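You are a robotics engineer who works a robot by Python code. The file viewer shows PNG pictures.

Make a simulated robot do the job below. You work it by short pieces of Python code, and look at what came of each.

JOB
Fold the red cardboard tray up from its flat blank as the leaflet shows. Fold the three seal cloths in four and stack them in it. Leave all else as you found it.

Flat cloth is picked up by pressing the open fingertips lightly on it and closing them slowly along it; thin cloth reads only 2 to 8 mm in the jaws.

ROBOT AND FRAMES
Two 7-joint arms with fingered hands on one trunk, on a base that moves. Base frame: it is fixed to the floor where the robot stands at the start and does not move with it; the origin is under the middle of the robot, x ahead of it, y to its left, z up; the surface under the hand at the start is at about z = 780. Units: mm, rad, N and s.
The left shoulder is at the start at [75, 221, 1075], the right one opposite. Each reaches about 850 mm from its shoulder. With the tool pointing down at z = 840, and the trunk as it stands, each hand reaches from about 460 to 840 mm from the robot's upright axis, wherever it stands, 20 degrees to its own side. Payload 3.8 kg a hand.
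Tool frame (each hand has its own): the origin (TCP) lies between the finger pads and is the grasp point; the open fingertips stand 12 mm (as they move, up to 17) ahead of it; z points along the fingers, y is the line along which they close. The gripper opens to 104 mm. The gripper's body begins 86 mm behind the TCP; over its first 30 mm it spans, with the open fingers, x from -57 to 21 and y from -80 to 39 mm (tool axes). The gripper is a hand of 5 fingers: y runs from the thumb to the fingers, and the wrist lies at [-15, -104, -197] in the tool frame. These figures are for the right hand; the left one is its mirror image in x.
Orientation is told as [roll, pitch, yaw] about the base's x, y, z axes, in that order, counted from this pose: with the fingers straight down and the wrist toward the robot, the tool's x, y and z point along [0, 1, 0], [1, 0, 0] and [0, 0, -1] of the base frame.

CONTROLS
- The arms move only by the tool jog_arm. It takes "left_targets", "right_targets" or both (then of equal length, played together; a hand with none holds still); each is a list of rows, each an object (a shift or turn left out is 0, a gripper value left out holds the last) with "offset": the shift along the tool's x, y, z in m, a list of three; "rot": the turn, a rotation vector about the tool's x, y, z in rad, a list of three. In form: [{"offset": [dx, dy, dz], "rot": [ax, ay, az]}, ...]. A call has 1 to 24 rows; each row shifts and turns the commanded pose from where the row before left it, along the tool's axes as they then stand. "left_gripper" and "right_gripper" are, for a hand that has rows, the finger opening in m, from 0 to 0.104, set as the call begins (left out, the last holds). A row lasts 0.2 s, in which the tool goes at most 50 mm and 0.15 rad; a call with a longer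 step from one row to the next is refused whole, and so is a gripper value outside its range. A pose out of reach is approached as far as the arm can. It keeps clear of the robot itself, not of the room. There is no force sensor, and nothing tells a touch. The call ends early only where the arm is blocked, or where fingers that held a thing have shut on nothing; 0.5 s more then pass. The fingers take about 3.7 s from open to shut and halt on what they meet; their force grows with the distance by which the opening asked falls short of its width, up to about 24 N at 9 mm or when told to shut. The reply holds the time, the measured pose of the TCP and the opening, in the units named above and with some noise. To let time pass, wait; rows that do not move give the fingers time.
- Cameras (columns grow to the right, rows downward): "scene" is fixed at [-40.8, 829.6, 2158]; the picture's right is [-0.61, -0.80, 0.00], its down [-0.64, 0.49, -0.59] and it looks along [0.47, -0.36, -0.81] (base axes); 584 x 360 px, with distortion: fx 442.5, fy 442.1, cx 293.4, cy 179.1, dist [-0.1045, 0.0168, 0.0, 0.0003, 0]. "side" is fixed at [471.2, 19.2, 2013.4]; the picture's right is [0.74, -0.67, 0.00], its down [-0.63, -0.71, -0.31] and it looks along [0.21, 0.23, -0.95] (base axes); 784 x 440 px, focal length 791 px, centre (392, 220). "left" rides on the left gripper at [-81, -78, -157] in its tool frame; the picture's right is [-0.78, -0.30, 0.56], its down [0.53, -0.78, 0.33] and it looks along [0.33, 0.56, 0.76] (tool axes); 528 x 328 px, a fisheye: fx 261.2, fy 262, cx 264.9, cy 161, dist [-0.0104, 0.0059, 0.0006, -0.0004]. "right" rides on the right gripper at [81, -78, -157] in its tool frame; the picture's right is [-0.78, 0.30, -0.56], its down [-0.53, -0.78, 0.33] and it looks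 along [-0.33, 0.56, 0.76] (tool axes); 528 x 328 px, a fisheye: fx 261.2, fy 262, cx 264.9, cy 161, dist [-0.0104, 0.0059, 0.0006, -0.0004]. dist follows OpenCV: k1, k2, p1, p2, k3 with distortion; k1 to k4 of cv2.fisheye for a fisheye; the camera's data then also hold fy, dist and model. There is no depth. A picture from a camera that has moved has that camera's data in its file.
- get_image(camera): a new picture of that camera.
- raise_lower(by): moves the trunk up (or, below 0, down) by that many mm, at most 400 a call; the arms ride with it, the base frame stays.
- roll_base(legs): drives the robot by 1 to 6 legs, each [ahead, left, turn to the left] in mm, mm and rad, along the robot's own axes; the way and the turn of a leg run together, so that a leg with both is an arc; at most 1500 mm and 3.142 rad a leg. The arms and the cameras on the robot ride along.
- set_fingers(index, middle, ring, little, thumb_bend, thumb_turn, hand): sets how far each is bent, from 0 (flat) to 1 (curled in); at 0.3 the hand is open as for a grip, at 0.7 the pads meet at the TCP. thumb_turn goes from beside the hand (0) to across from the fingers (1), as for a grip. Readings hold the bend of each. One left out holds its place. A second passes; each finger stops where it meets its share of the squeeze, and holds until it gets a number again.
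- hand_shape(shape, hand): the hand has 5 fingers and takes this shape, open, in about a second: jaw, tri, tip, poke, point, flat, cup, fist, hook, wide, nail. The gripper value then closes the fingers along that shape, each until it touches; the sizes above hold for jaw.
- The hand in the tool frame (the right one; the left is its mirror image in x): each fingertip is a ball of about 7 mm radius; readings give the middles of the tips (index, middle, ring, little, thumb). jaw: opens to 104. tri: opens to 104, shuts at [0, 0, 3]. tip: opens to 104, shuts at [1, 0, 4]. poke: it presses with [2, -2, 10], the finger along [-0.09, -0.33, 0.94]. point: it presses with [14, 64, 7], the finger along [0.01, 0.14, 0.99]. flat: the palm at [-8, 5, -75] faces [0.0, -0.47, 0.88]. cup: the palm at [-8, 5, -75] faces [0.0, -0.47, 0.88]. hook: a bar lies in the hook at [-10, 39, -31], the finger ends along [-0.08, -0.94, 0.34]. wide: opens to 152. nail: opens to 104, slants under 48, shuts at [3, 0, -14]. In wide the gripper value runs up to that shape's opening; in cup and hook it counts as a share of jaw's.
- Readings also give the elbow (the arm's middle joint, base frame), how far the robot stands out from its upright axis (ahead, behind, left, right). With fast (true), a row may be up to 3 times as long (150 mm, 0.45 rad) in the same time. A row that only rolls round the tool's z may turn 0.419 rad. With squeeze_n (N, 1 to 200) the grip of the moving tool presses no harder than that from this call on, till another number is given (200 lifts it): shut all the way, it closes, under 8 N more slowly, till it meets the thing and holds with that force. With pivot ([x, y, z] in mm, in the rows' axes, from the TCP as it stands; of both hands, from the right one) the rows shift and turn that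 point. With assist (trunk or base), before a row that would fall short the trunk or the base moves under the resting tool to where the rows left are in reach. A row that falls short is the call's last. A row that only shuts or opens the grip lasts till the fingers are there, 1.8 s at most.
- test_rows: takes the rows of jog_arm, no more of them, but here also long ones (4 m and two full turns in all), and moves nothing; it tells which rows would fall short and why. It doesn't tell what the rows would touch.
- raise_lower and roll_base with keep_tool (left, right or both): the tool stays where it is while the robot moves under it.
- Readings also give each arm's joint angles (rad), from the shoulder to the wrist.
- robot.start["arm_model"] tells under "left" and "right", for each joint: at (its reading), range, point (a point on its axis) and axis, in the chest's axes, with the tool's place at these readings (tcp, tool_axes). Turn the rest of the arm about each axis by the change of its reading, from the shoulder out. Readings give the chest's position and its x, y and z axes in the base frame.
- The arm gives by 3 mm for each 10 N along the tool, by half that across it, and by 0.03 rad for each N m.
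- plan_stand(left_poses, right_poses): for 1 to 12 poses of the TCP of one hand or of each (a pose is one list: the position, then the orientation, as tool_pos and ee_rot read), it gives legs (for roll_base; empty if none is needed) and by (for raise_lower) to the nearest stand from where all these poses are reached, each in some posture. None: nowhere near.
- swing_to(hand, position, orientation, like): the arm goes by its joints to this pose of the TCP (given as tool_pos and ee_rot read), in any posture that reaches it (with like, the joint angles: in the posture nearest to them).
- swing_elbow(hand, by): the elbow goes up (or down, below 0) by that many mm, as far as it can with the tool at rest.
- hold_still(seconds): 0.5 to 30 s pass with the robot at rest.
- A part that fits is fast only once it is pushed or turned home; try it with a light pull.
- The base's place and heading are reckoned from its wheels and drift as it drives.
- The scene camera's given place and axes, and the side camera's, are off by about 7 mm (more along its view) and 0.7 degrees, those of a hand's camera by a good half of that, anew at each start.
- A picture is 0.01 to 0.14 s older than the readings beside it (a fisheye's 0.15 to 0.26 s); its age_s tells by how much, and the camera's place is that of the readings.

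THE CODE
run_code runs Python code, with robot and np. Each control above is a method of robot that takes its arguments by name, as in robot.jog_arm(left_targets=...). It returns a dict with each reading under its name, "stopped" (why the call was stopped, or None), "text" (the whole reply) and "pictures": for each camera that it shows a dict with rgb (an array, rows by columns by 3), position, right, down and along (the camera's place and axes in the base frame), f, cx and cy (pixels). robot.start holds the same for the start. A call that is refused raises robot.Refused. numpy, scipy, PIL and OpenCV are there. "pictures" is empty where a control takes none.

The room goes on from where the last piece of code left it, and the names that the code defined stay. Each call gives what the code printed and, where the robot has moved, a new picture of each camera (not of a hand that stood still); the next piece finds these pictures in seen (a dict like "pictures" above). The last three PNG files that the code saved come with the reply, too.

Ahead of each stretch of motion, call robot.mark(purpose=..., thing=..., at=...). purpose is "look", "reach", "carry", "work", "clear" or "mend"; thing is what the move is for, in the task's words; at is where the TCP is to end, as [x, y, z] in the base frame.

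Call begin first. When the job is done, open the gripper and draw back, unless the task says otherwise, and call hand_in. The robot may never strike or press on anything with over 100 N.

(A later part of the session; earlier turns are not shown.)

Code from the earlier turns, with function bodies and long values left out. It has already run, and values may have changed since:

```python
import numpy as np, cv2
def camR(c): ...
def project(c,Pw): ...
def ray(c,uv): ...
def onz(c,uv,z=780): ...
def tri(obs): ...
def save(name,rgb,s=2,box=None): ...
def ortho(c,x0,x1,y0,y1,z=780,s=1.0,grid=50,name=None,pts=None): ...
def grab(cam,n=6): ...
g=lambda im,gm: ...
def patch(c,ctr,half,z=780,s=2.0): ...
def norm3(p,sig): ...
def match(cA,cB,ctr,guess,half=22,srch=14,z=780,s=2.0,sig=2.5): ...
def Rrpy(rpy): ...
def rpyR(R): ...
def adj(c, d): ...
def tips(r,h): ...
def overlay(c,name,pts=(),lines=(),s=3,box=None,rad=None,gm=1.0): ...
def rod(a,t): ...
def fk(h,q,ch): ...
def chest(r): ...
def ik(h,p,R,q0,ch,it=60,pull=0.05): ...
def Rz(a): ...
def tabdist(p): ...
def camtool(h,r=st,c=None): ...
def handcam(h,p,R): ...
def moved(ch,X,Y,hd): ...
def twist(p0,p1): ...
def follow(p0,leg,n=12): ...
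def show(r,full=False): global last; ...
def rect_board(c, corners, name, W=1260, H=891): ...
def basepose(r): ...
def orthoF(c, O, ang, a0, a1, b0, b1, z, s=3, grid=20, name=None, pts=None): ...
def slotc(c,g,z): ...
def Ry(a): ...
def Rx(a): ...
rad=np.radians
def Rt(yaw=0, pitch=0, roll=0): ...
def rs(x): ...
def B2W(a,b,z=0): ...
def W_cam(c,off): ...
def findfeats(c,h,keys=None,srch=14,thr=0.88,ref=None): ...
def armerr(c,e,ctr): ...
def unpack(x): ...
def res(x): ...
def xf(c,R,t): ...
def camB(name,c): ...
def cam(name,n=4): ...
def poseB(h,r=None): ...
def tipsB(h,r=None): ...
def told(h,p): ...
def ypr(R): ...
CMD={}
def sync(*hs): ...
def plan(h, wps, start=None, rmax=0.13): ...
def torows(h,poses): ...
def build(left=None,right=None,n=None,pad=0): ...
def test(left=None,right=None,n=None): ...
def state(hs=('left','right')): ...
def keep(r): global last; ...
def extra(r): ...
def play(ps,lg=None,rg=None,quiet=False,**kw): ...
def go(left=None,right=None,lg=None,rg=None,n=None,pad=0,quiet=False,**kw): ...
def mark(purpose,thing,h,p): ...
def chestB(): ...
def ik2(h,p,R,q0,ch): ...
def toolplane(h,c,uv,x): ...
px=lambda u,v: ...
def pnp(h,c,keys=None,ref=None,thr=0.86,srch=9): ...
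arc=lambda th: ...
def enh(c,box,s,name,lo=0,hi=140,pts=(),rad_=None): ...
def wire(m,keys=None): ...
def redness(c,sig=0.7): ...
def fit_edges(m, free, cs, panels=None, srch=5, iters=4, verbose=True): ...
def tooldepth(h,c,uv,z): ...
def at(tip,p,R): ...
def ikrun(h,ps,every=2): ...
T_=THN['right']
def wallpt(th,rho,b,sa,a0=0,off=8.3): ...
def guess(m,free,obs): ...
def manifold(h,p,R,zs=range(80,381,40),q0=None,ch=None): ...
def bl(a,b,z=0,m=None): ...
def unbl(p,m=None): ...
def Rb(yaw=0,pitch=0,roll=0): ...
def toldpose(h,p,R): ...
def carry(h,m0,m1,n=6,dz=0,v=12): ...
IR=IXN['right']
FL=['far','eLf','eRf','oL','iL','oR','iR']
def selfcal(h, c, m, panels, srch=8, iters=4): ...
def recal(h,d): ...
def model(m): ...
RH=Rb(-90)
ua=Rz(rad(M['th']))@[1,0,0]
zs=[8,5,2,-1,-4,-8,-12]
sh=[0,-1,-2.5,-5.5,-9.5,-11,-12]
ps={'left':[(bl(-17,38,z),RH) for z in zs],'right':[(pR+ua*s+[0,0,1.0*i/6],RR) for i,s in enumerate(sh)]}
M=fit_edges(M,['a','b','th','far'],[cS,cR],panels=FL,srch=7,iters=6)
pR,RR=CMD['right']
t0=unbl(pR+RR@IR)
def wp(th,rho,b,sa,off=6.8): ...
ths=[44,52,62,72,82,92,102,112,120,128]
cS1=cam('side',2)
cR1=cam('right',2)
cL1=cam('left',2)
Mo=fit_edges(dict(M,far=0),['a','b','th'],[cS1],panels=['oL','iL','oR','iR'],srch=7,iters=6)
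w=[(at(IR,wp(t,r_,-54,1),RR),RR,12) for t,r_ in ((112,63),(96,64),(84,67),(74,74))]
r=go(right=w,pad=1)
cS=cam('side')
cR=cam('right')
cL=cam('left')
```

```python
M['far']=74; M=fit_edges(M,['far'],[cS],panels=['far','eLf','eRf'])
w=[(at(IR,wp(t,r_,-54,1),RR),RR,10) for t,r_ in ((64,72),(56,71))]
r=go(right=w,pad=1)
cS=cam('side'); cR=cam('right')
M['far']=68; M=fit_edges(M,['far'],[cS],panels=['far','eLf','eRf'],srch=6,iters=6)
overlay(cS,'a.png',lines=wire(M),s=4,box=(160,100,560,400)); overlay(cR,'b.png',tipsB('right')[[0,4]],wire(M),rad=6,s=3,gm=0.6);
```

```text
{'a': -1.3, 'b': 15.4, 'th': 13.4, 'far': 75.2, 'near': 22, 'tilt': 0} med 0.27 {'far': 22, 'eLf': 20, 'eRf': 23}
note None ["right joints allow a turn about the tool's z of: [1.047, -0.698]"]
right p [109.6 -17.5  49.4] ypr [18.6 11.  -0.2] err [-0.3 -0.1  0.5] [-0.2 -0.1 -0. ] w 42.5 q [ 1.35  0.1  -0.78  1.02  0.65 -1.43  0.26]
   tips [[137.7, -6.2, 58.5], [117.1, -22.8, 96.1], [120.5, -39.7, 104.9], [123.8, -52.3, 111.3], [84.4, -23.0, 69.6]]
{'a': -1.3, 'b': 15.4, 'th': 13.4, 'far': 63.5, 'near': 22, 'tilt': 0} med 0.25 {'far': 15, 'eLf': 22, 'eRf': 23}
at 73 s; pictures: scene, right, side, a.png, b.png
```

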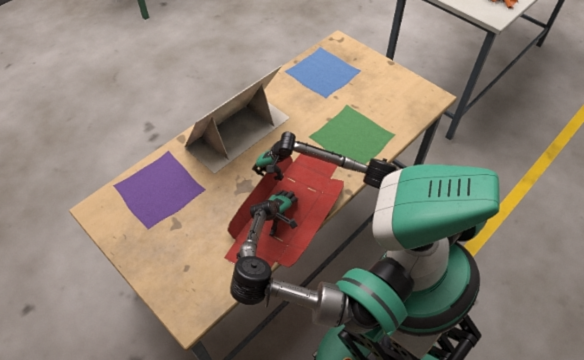

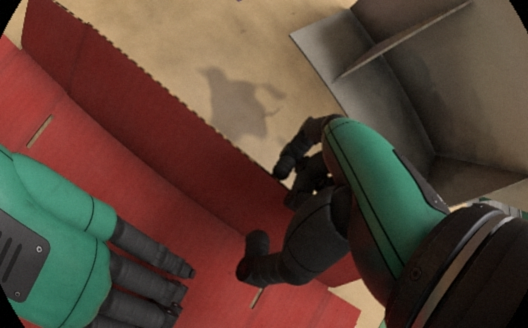

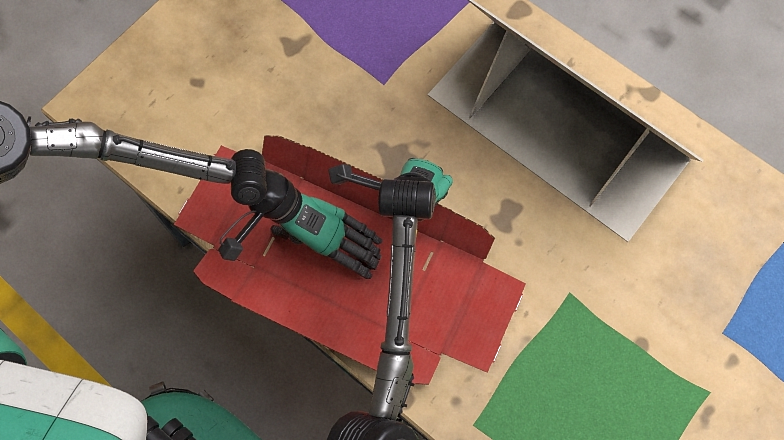

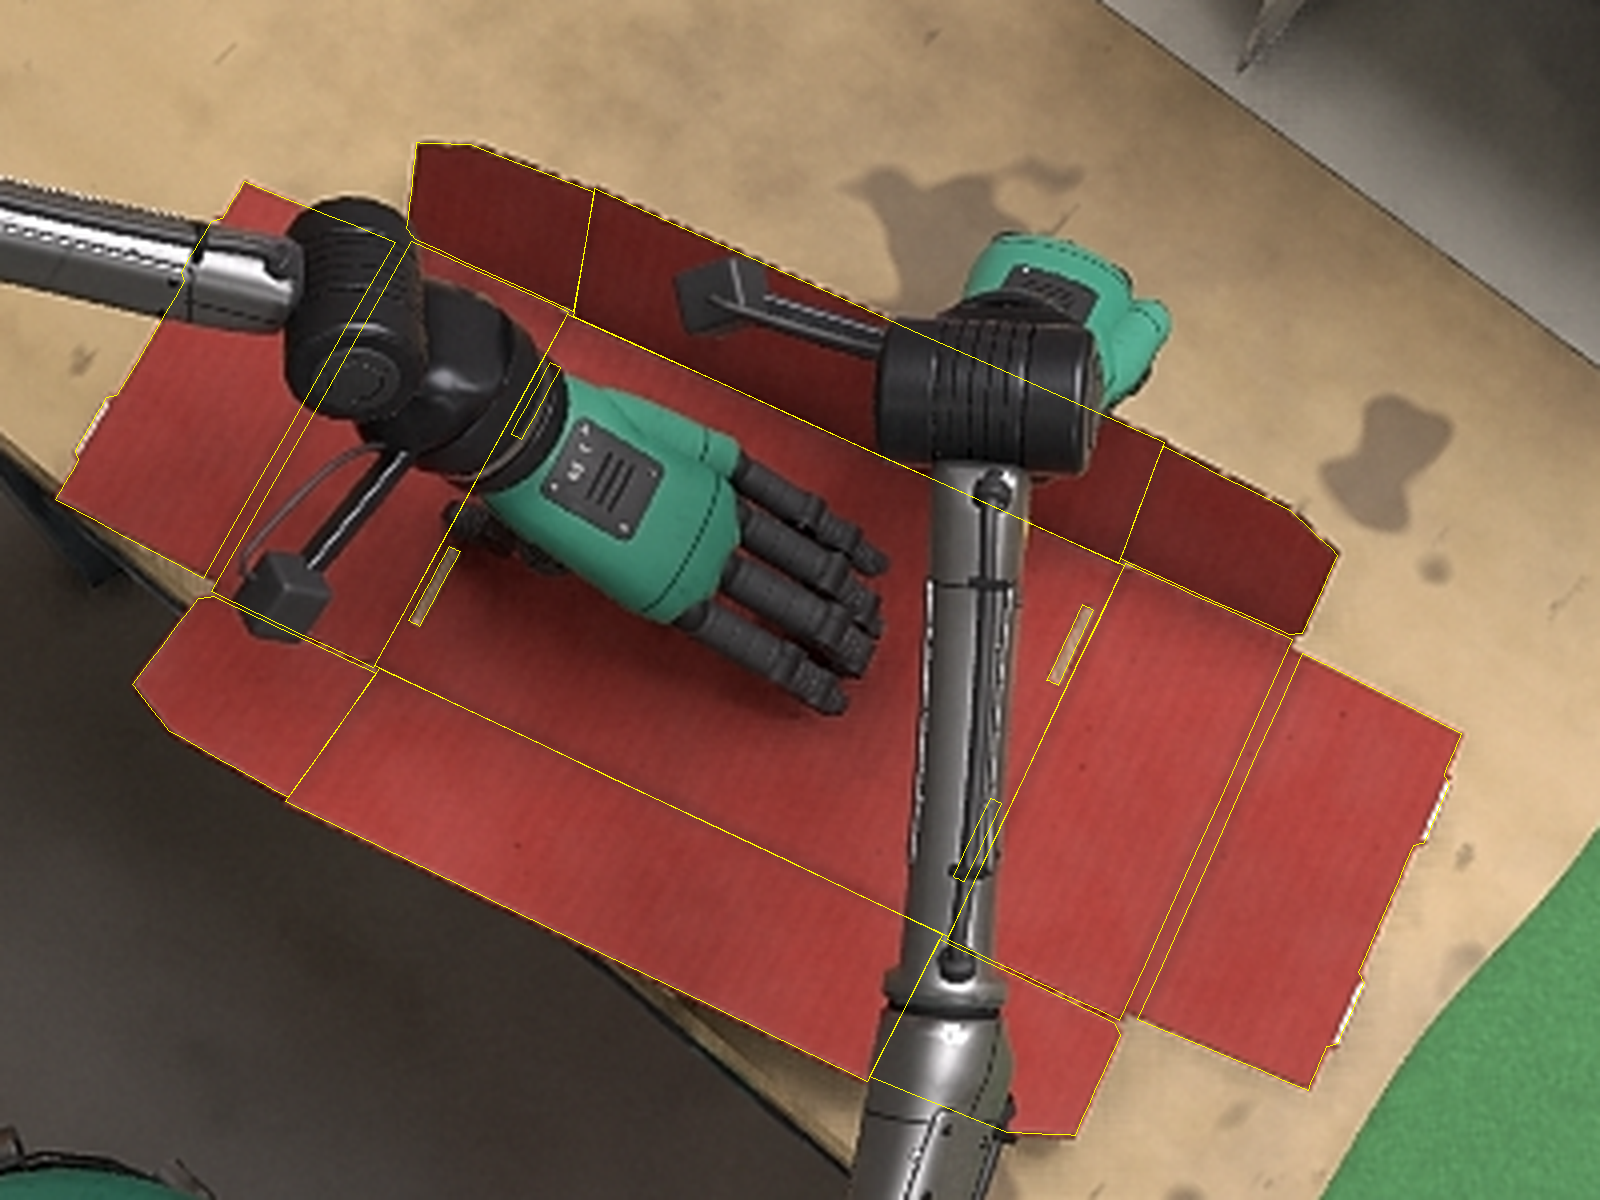

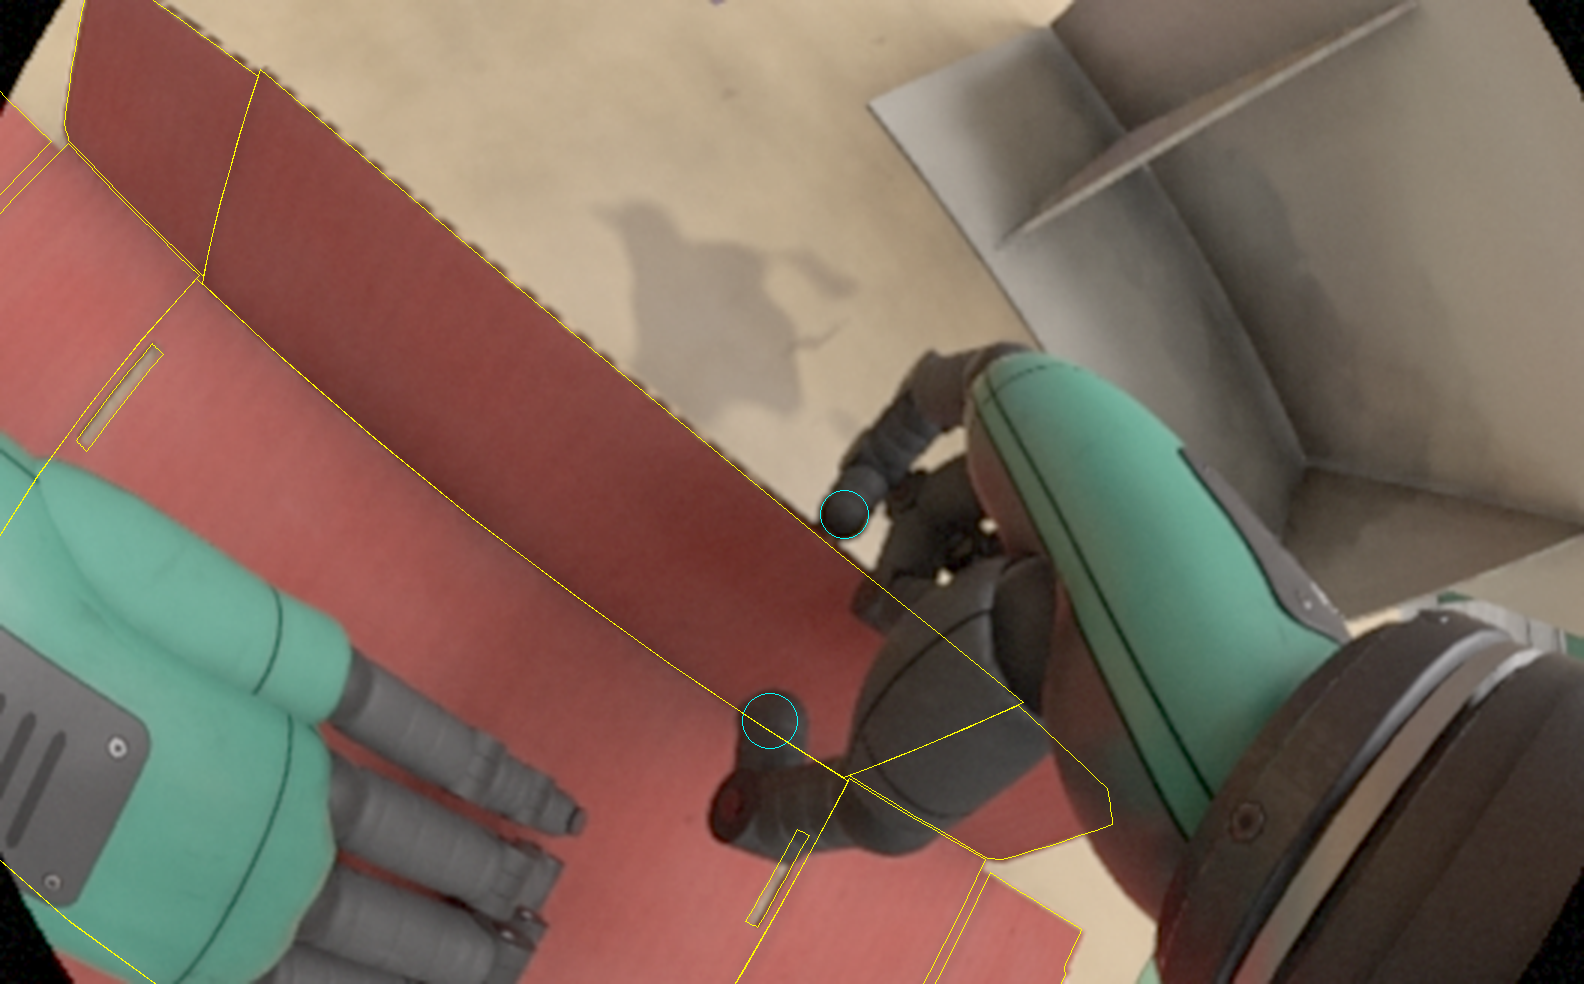

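```python
RH=Rb(-90); pL,_=CMD['left']; print(unbl(pL))
wl=[(pL+[0,0,14],None,10,6),(bl(-52,38,3),RH,14,7),(bl(-52,38,-10),RH,7)]
RF=Rb(20,11)
wr=[(at(IR,wp(55,63,-100,1),RF),RF,12)]
ths=[66,80,94,108,122,135,147,157,165,171]
w=[(at(IR,wp(t,np.interp(t,[60,120,171],[63,62,58]),-100,1,np.interp(t,[120,171],[6.8,8.5])),RF),RF,12 if t<150 else 7) for t in ths]
r=test(left=wl,right=wr); print(np.round([unbl(w[-1][0]+RF@t) for t in (IR,T_)],1))
if r['text'].startswith('every'):
    mark('reach','the floor of the red tray, to hold it','left',wl[-1][0])
    r=go(left=wl,right=wr)
    mark('work','the far long wall of the red tray','right',w[-1][0])
    r=go(right=w,pad=1); state(('left',))
    cS1=cam('side',2); cR1=cam('right',2)
    Mo=fit_edges(dict(M,far=168),['a','b','th'],[cS1],panels=['oL','iL','oR','iR'],srch=7,iters=6)
    overlay(cS1,'a.png',lines=wire(Mo),s=4,box=(160,100,560,400)); overlay(cR1,'b.png',tipsB('right')[[0,4]],wire(Mo),rad=6,s=3,gm=0.6);
```

```text
[-14.36343764  39.763152   -12.        ]
6 rows: every row is in reach
left fingertips at the last pose, as now bent (base frame): [[641.0, 246.0, 781.0], [657.0, 253.0, 780.0], [673.0, 259.0, 784.0], [687.0, 272.0, 805.0], [580.0, 402.0, 783.0]]
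right fingertips at the last pose, as now bent (base frame): [[843.0, 268.0, 830.0], [831.0, 245.0, 868.0], [842.0, 231.0, 877.0], [849.0, 222.0, 883.0], [802.0, 231.0, 842.0]]
[[  28.5 -100.    19.5]
 [ -23.3 -118.8   31.6]]
note None ["left joints allow a turn about the tool's z of: [0.349, 0.0]", "right joints allow a turn about the tool's z of: [1.396, -0.524]"]
left p [-60.9  40.2  -5.3] ypr [-76.2  -0.8   0.2] err [-0.2 -0.1  4.7] [-0.7 -0.4  0.3] w 151.6 q [-1.05  2.53  0.89  1.8   2.11 -0.42 -0.58]
   tips [[-47.6, -42.3, 9.5], [-30.6, -38.6, 10.1], [-13.5, -34.4, 12.9], [2.2, -23.9, 34.4], [-80.8, 121.8, 8.3]]
right p [121.3 -68.4  42.4] ypr [33.4 10.9 -0.2] err [0.8 1.3 0.8] [-0.1 -0.2 -0. ] w 42.5 q [ 1.35  0.18 -0.73  0.95  0.8  -1.38 -0.13]
   tips [[145.7, -50.4, 51.6], [130.2, -72.9, 89.8], [137.4, -87.1, 97.9], [143.8, -98.4, 104.4], [98.3, -80.1, 62.5]]
note None ["right joints allow a turn about the tool's z of: [1.396, -1.396]"]
right p [ 32.5 -90.   29.8] ypr [33.   8.5 -0.1] err [ 6.9  2.4 18.5] [ 1.3 -2.2 -0.4] w 43.2 q [ 1.07  0.45 -0.7   1.56  0.82 -1.46  0.08]
   tips [[57.6, -72.0, 42.2], [39.9, -95.4, 76.5], [46.5, -110.2, 85.4], [52.6, -121.7, 91.7], [8.7, -102.0, 48.8]]
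left p [-62.6  39.6  -5.1] ypr [-76.7  -0.9   0.4] err [-1.9 -0.7  4.9] [-0.8 -0.6 -0.2] w 151.6 q [-1.05  2.52  0.89  1.8   2.11 -0.42 -0.59]
   tips [[-50.2, -43.0, 9.9], [-33.7, -39.2, 10.4], [-16.0, -35.4, 13.3], [-0.3, -25.0, 35.0], [-81.9, 121.4, 8.4]]
{'a': -0.9, 'b': 13.1, 'th': 12.2, 'far': 168, 'near': 22, 'tilt': 0} med 0.85 {'oL': 9, 'iL': 34, 'oR': 13, 'iR': 22}
at 77 s; pictures: scene, right, left, side, a.png, b.png
```

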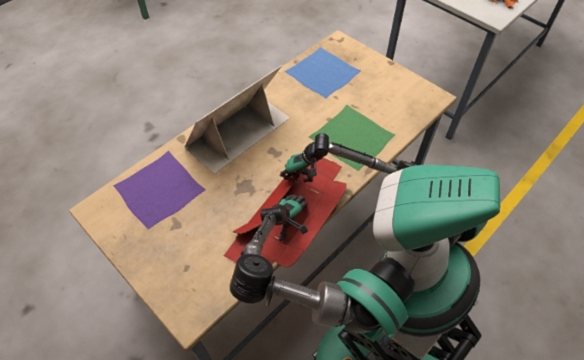

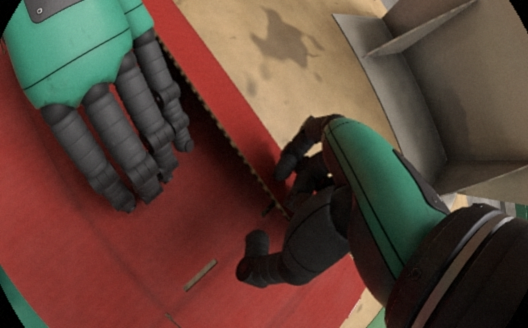

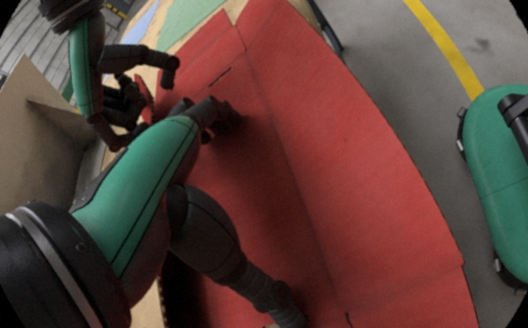

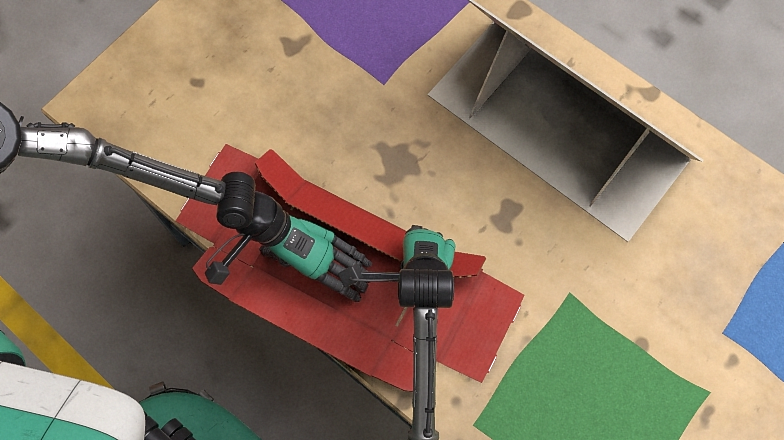

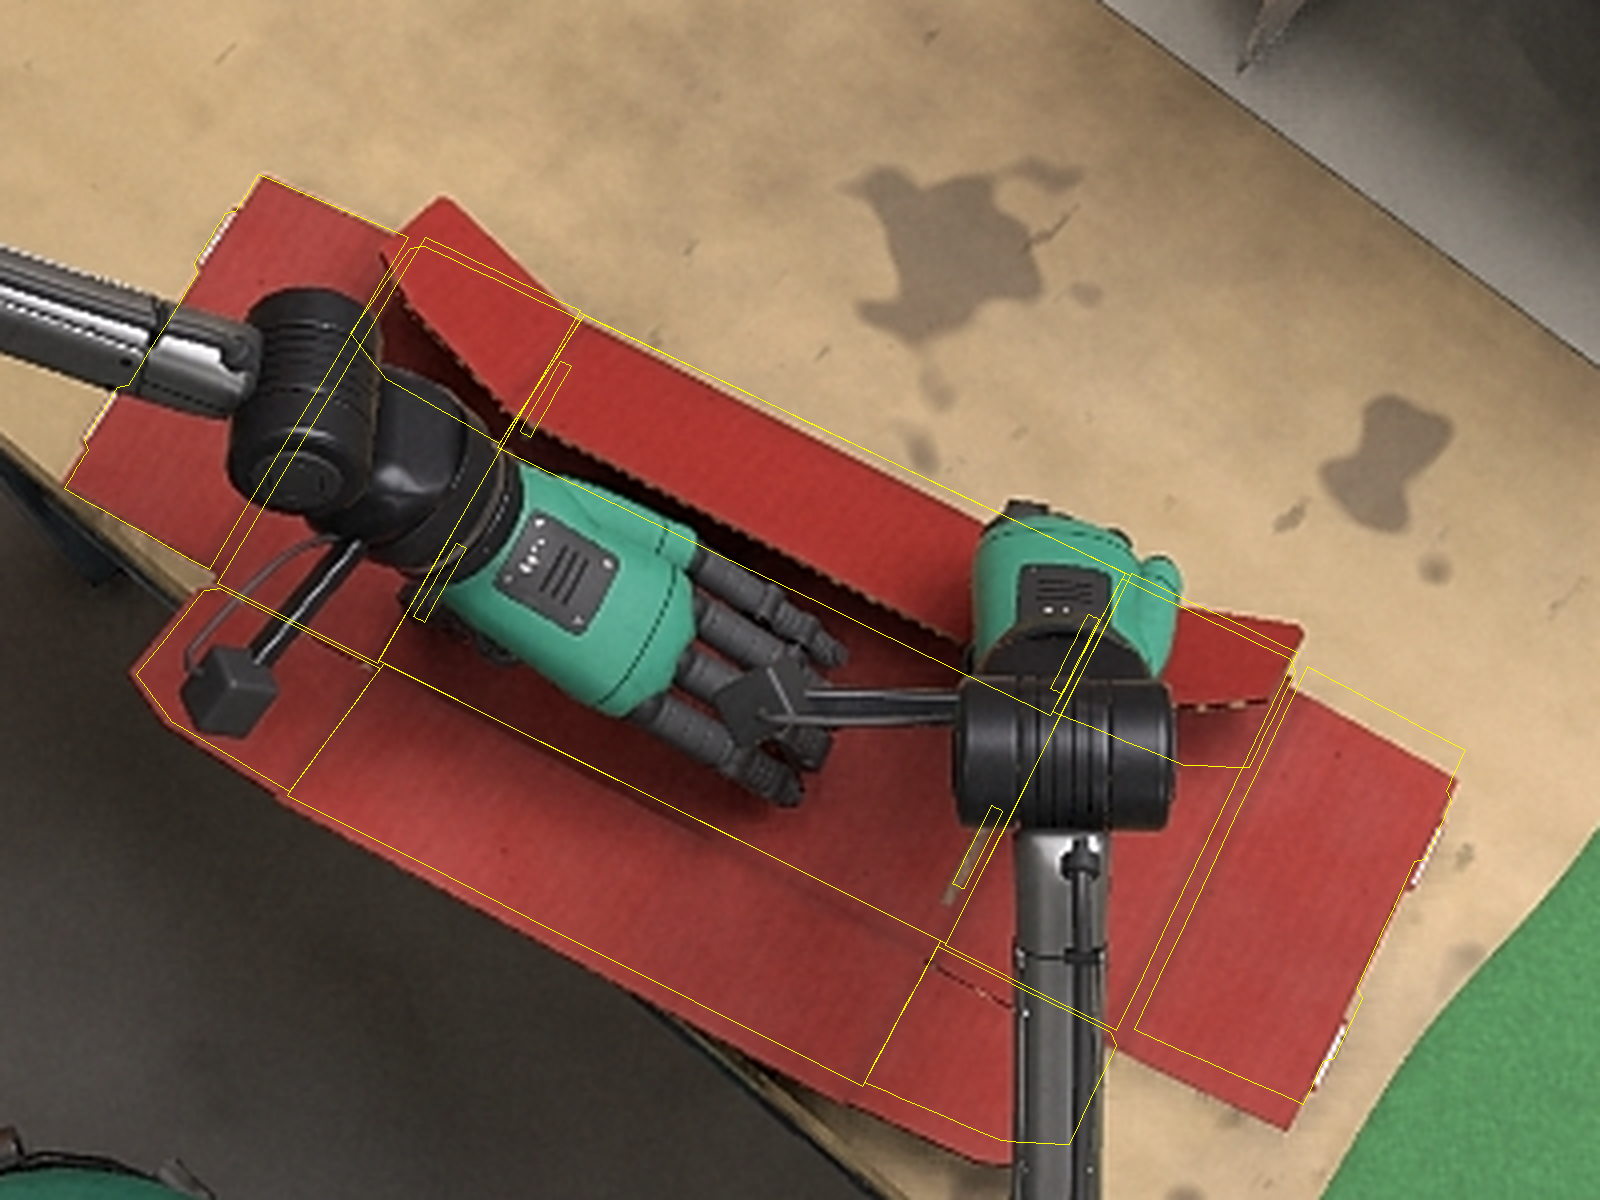

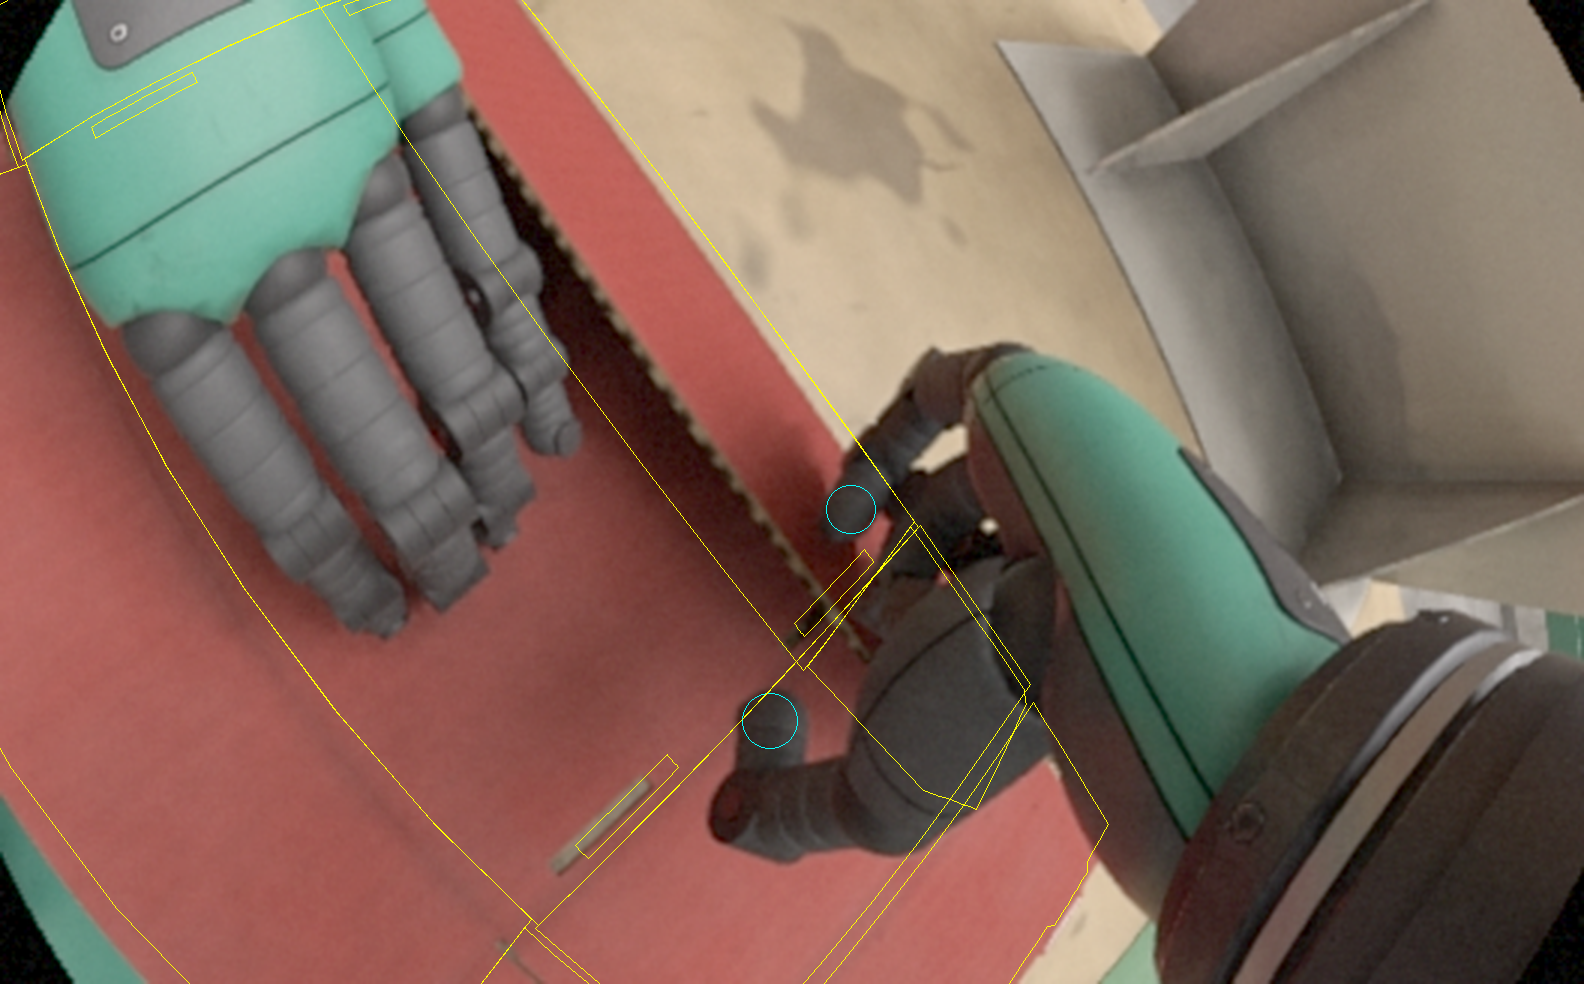

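```python
Mo=guess(dict(M,far=150),['a','b','th'],[(cS1,'iR',1,(524.2,294.8)),(cS1,'iR',10,(481.7,382.3)),(cS1,'iL',1,(225,143.2))])
Mo=fit_edges(Mo,['a','b','th'],[cS1],panels=['oL','iL','oR','iR'])
Mo=guess(Mo,['far','eLf'],[(cS1,'far',1,(289,205)),(cS1,'eLf',2,(270.5,149)),(cS1,'eLf',3,(255,163))])
M.update(a=Mo['a'],b=Mo['b'],th=Mo['th'])
w=[(at(IR,wp(t,r_,-100,1,8),RF),RF,12) for t,r_ in ((150,60),(135,62),(118,63),(100,64),(84,66),(68,70))]
mark('clear','the far long wall of the red tray','right',w[-1][0])
r=go(right=w,pad=1)
cS=cam('side'); cR=cam('right')
M['far']=76; M=fit_edges(M,['a','b','th'],[cS],panels=['oL','iL','oR','iR']); M=fit_edges(M,['far'],[cS],panels=['far'],srch=7,iters=6); M=fit_edges(M,['eLf','eRf'],[cS],panels=['eLf','eRf'],srch=7,iters=6)
overlay(cS,'a.png',lines=wire(M),s=4,box=(160,100,560,400)); overlay(cR,'b.png',tipsB('right')[[0,4]],wire(M),rad=6,s=3,gm=0.6);
```

```text
{'a': -6.5, 'b': 11.7, 'th': 11.0, 'far': 150, 'near': 22, 'tilt': 0} [-0.2 -0.4 -0.3  0.1  0.5  0.4]
{'a': -6.4, 'b': 12.1, 'th': 10.9, 'far': 150, 'near': 22, 'tilt': 0} med 0.34 {'oL': 6, 'iL': 36, 'oR': 7, 'iR': 50}
{'a': -6.4, 'b': 12.1, 'th': 10.9, 'far': 149.5, 'near': 22, 'tilt': 0, 'eLf': -26.0} [-4.7 -1.  -0.5 -0.9 -0.4 -0.1]
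note None ["right joints allow a turn about the tool's z of: [1.571, -0.698]"]
right p [104.  -80.1  56.7] ypr [33.5 11.   0.1] err [-0.4  0.8  0.9] [0.1 0.1 0.1] w 42.2 q [ 1.32  0.25 -0.72  1.1   0.83 -1.45 -0.09]
   tips [[127.9, -61.5, 65.1], [113.2, -84.5, 103.2], [120.4, -99.0, 112.1], [126.8, -110.3, 118.5], [81.1, -91.9, 76.9]]
{'a': -6.6, 'b': 11.9, 'th': 10.9, 'far': 76, 'near': 22, 'tilt': 0} med 0.35 {'oL': 7, 'iL': 38, 'oR': 11, 'iR': 55}
{'a': -6.6, 'b': 11.9, 'th': 10.9, 'far': 77.6, 'near': 22, 'tilt': 0} med 0.18 {'far': 38}
{'a': -6.6, 'b': 11.9, 'th': 10.9, 'far': 77.6, 'near': 22, 'tilt': 0, 'eLf': -7.8, 'eRf': -7.1} med 0.31 {'eLf': 21, 'eRf': 13}
at 80 s; pictures: scene, right, side, a.png, b.png
```

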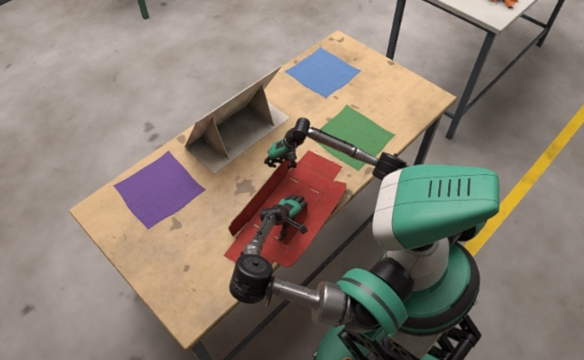

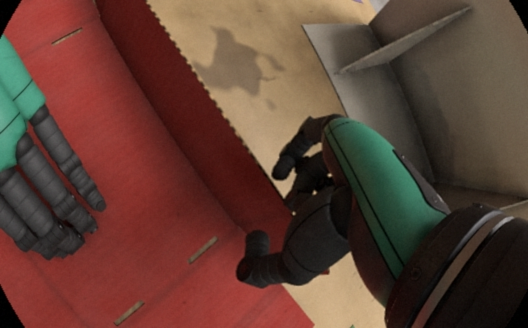

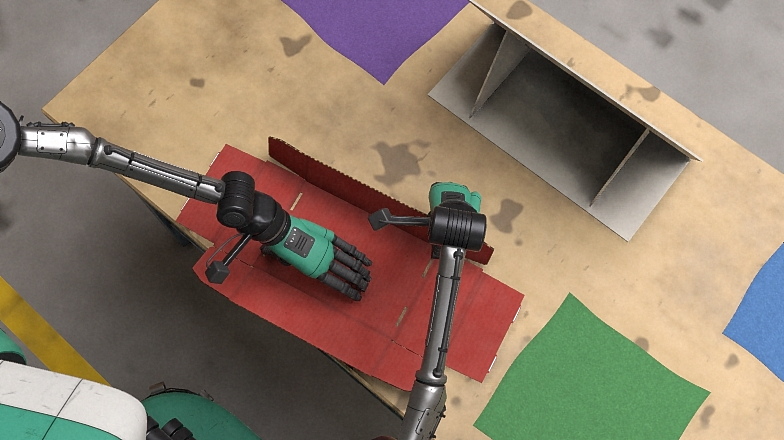

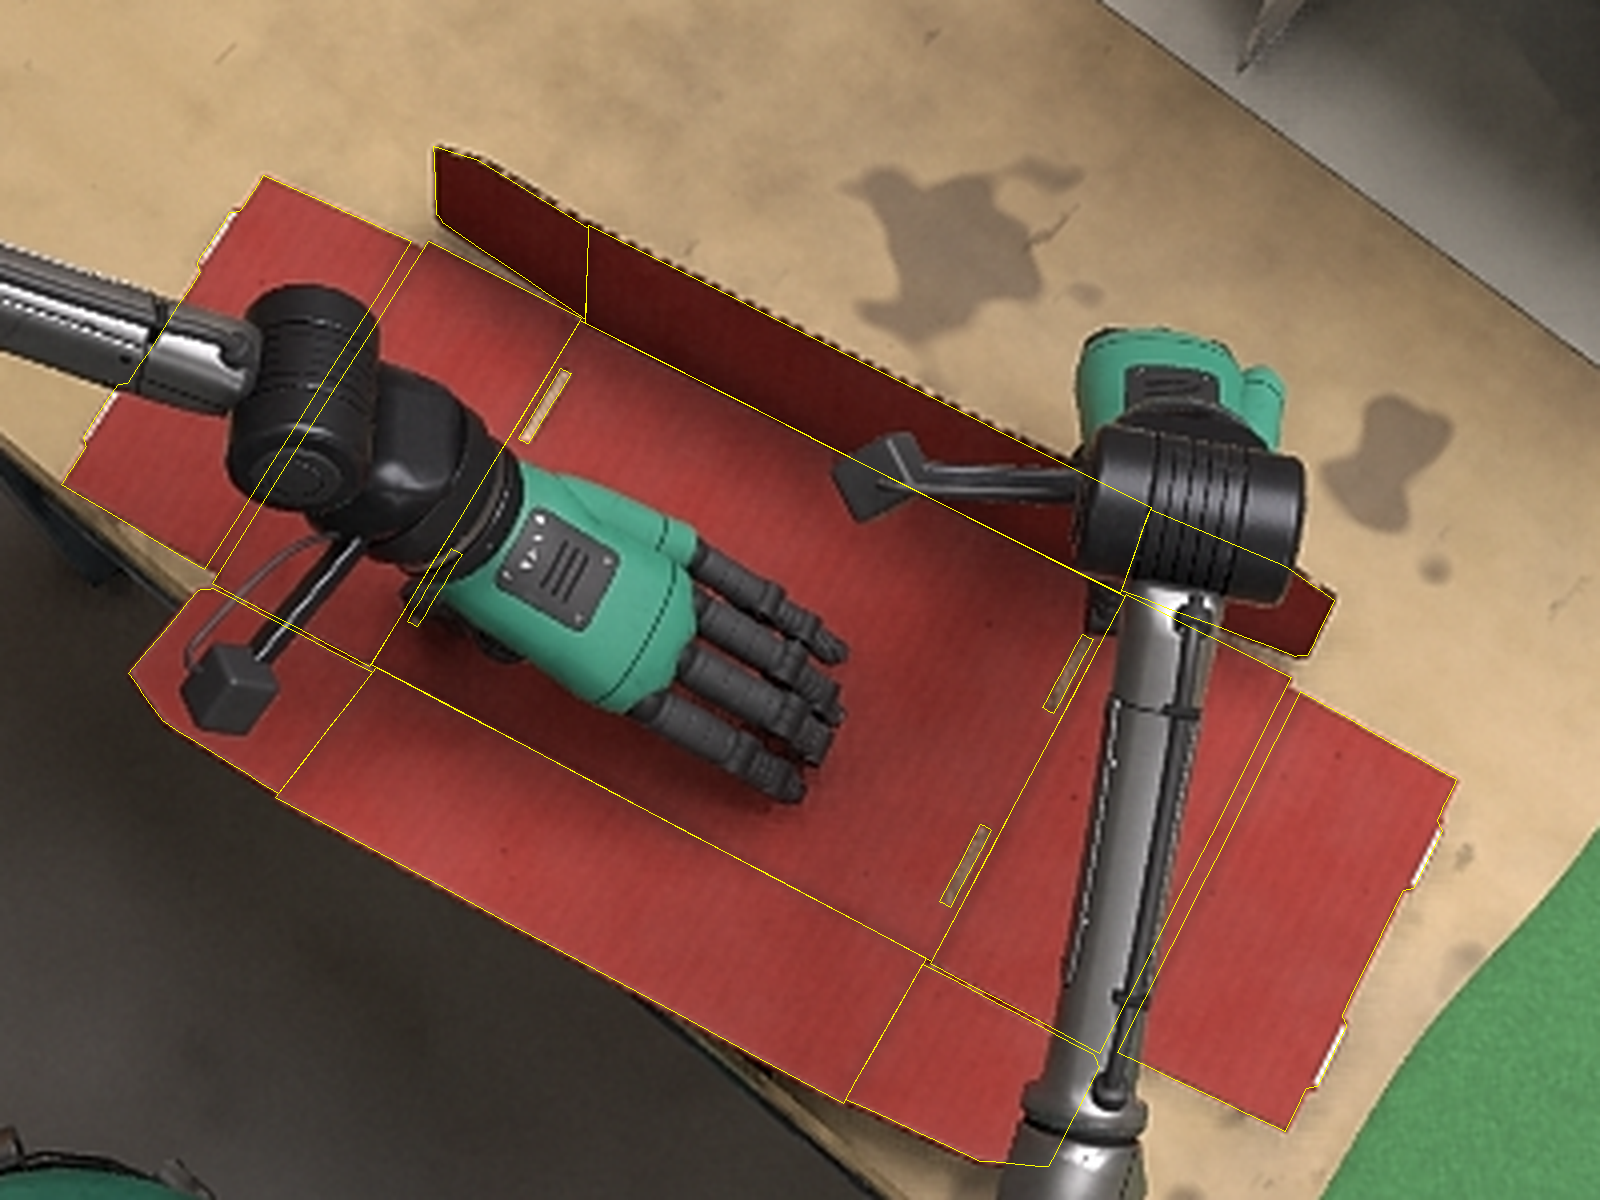

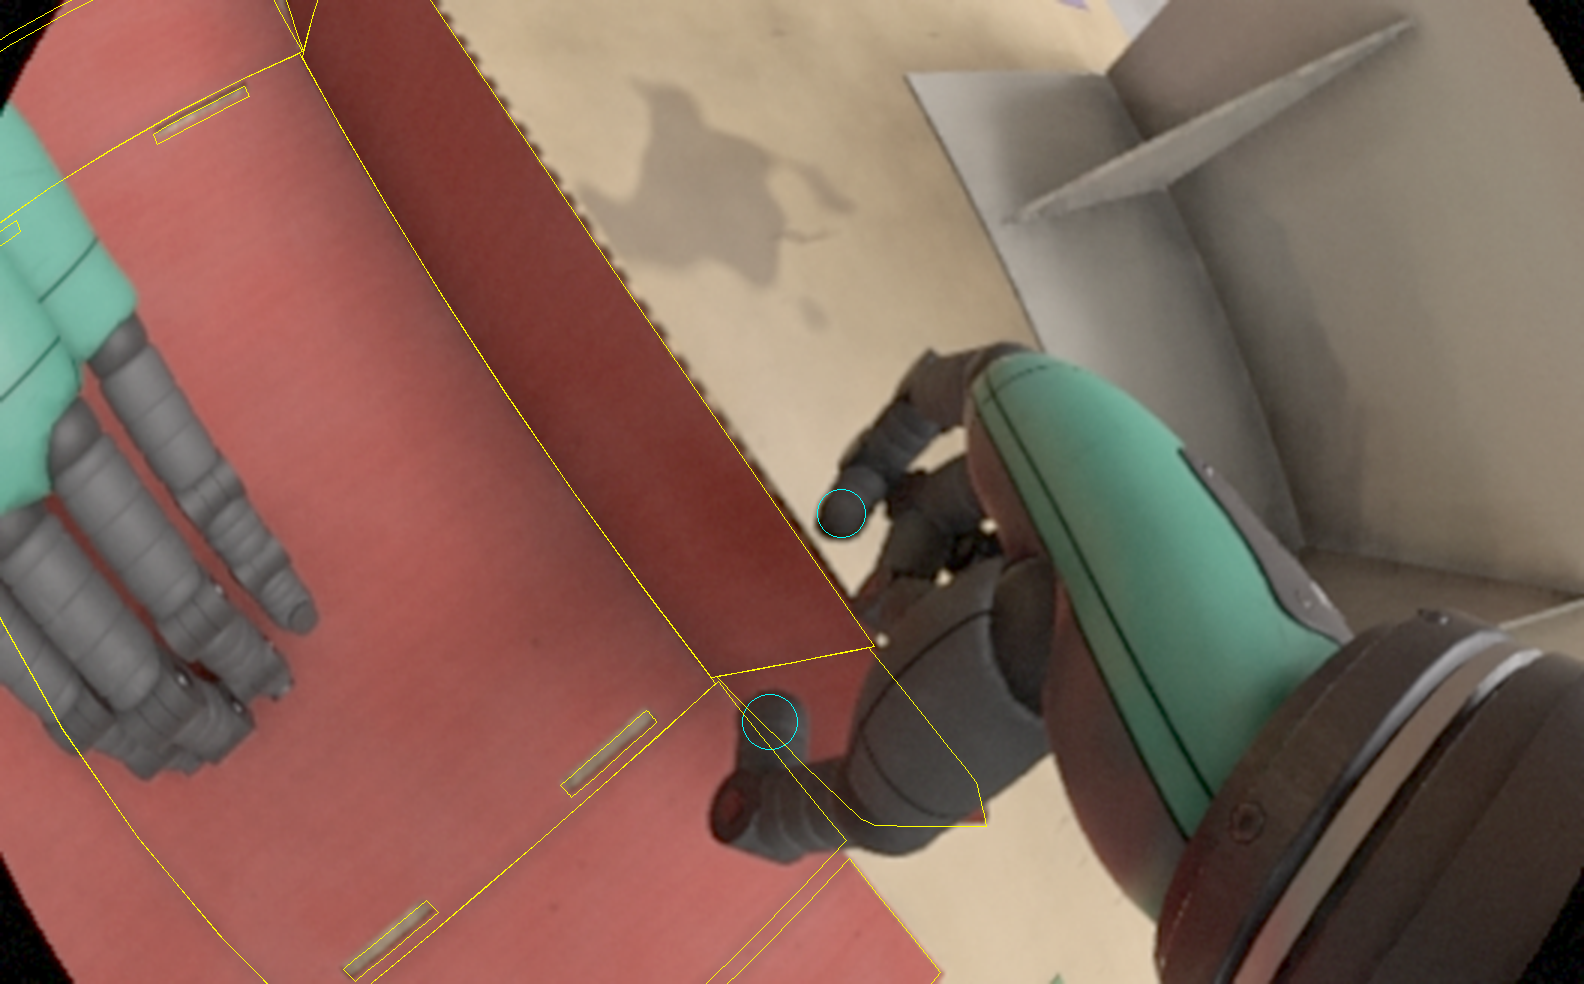

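```python
RH=Rb(-90); pL,_=CMD['left']
wl=[(pL+[0,0,13],None,10,6),(bl(8,38,3),RH,18,7),(bl(8,38,-12),RH,7)]
Rn=Rb(24,-24); pR,RR=CMD['right']; t0=unbl(pR+RR@IR)
wr=[(at(IR,bl(t0[0]+2,-102,100),RR),RR,16,15),(at(T_,bl(-40,-125,95),Rb(22,-4)),Rb(22,-4),35,50),(at(T_,bl(-172,-84,50),Rn),Rn,30,18),(at(T_,bl(-170,-82,15),Rn),Rn,13,8),(at(T_,wp(19,65,-80,-1,8.3),Rn),Rn,8)]
ths=[28,38,50,62,74,86,98,110,122,132,139]
w=[(at(T_,wp(t,np.interp(t,[20,90,140],[65,60,60]),-80,-1,8.3),Rn),Rn,9 if t<60 else 12) for t in ths]
test(left=wl,right=wr); ikrun('right',build(right=wr)['right'],3)
```

```text
16 rows: left hand would fall short: row 15 (row 15: joint 1, 2 at its end (1 is at the shoulder); short by 4.0 mm and 0.0 rad; another posture of the arm reaches the last pose; with assist the robot looks for a place from which the rows are in reach)
left fingertips at the last pose, as now bent (base frame): [[690.0, 265.0, 779.0], [706.0, 271.0, 778.0], [722.0, 277.0, 782.0], [737.0, 289.0, 803.0], [636.0, 423.0, 780.0]]
right fingertips at the last pose, as now bent (base frame): [[608.0, 214.0, 817.0], [585.0, 177.0, 834.0], [593.0, 161.0, 840.0], [599.0, 149.0, 845.0], [571.0, 177.0, 795.0]]
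0 [105. -82.  71.] e 0.0 mg 0.64 [ 1.46  0.36 -1.    1.11  1.07 -1.36  0.01] elbow [-223. -287.  221.]
3 [ 53. -93.  87.] e 0.0 mg 0.88 [ 1.59  0.72 -1.32  1.58  1.26 -1.11  0.28] elbow [-260. -377.  257.]
6 [-38. -98.  72.] e 0.0 mg 0.37 [ 1.33  1.07 -1.22  2.13  0.96 -0.9   0.55] elbow [-343. -448.  233.]
9 [-120.  -87.   51.] e 0.1 mg 0.04 [ 0.94  1.3  -1.11  2.47  0.39 -0.67  0.91] elbow [-418. -480.  228.]
12 [-130.  -83.   17.] e 0.1 mg 0.06 [ 0.72  1.27 -1.04  2.44  0.17 -0.62  0.98] elbow [-430. -476.  207.]
15 [-110.  -77.   13.] e 0.1 mg 0.13 [ 0.72  1.19 -1.01  2.37  0.24 -0.63  0.89] elbow [-419. -467.  189.]
at 80 s; pictures: scene, side
```

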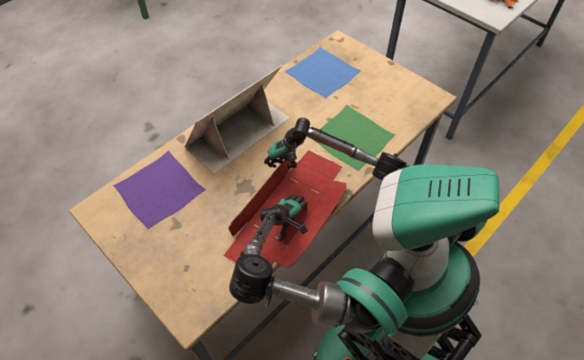

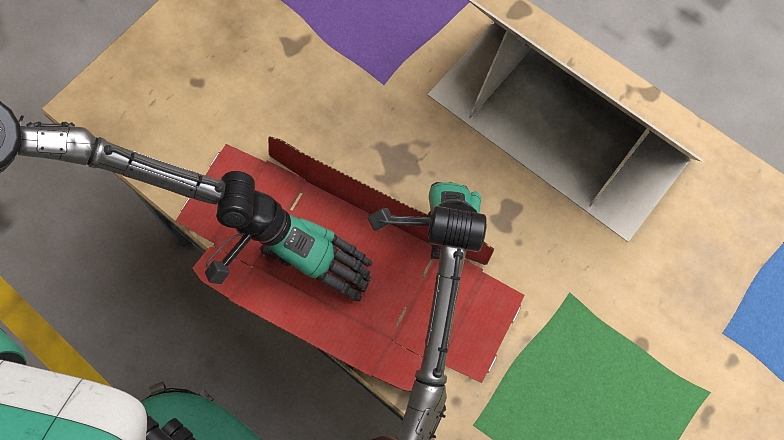

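```python
RH=Rb(-84)
wl=[(pL+[0,0,13],None,10,6),(bl(3,39,3),RH,18,7),(bl(3,39,-12),RH,7)]
r=test(left=wl,right=wr)
if r['text'].startswith('every'):
    ps=build(right=wr); N=len(ps['right']); pl=build(left=wl,n=9)['left']; ps['left']=pl+[pl[-1]]*(N-9)
    mark('reach','the near long wall of the red tray','right',wr[-1][0])
    r=play(ps); cR=cam('right'); cS=cam('side')
    M=fit_edges(M,['a','b','th'],[cS],panels=['oL','iL','oR','iR']); print(np.round([unbl(t) for t in tipsB('left')]),np.round([unbl(t) for t in tipsB('right')[[0,4]]]))
    overlay(cR,'b.png',tipsB('right')[[0,4]],wire(M),rad=7,s=3,gm=0.6);
```

```text
16 rows: every row is in reach
left fingertips at the last pose, as now bent (base frame): [[693.0, 267.0, 779.0], [708.0, 275.0, 778.0], [724.0, 282.0, 782.0], [737.0, 295.0, 803.0], [622.0, 419.0, 781.0]]
right fingertips at the last pose, as now bent (base frame): [[608.0, 214.0, 817.0], [585.0, 177.0, 834.0], [593.0, 161.0, 840.0], [599.0, 149.0, 845.0], [571.0, 177.0, 795.0]]
note None ["left joints allow a turn about the tool's z of: [0.0, 0.0]", "right joints allow a turn about the tool's z of: [1.396, -4.887]"]
right p [-110.9  -75.3   13.8] ypr [ 34.9 -23.9   0.1] err [-0.7  1.8  0.5] [0.  0.1 0. ] w 42.2 q [ 0.18  0.83 -0.41  2.38  0.48 -0.79  0.3 ]
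   tips [[-95.8, -62.0, 38.0], [-124.1, -95.2, 54.9], [-120.5, -112.2, 61.1], [-116.7, -125.4, 65.8], [-139.2, -91.6, 15.7]]
left p [-10.7  50.9  -5.6] ypr [-73.2  -0.9   0.2] err [0.3 0.2 6.4] [-0.8 -0.4 -0.1] w 151.6 q [-1.14  2.54  0.98  1.61  2.18 -0.51 -0.68]
   tips [[6.9, -30.7, 9.4], [24.2, -26.6, 9.0], [40.5, -20.9, 12.7], [55.6, -9.7, 34.3], [-35.2, 131.6, 7.9]]
{'a': -6.3, 'b': 12.0, 'th': 10.8, 'far': 77.6, 'near': 22, 'tilt': 0, 'eLf': -7.8, 'eRf': -7.1} med 0.3 {'oL': 5, 'iL': 27, 'oR': 12, 'iR': 50}
[[  5. -44.   9.]
 [ 23. -44.   9.]
 [ 40. -41.  13.]
 [ 57. -33.  34.]
 [ -6. 123.   8.]] [[-102.  -56.   38.]
 [-150.  -77.   16.]]
at 84 s; pictures: scene, right, left, side, b.png
```

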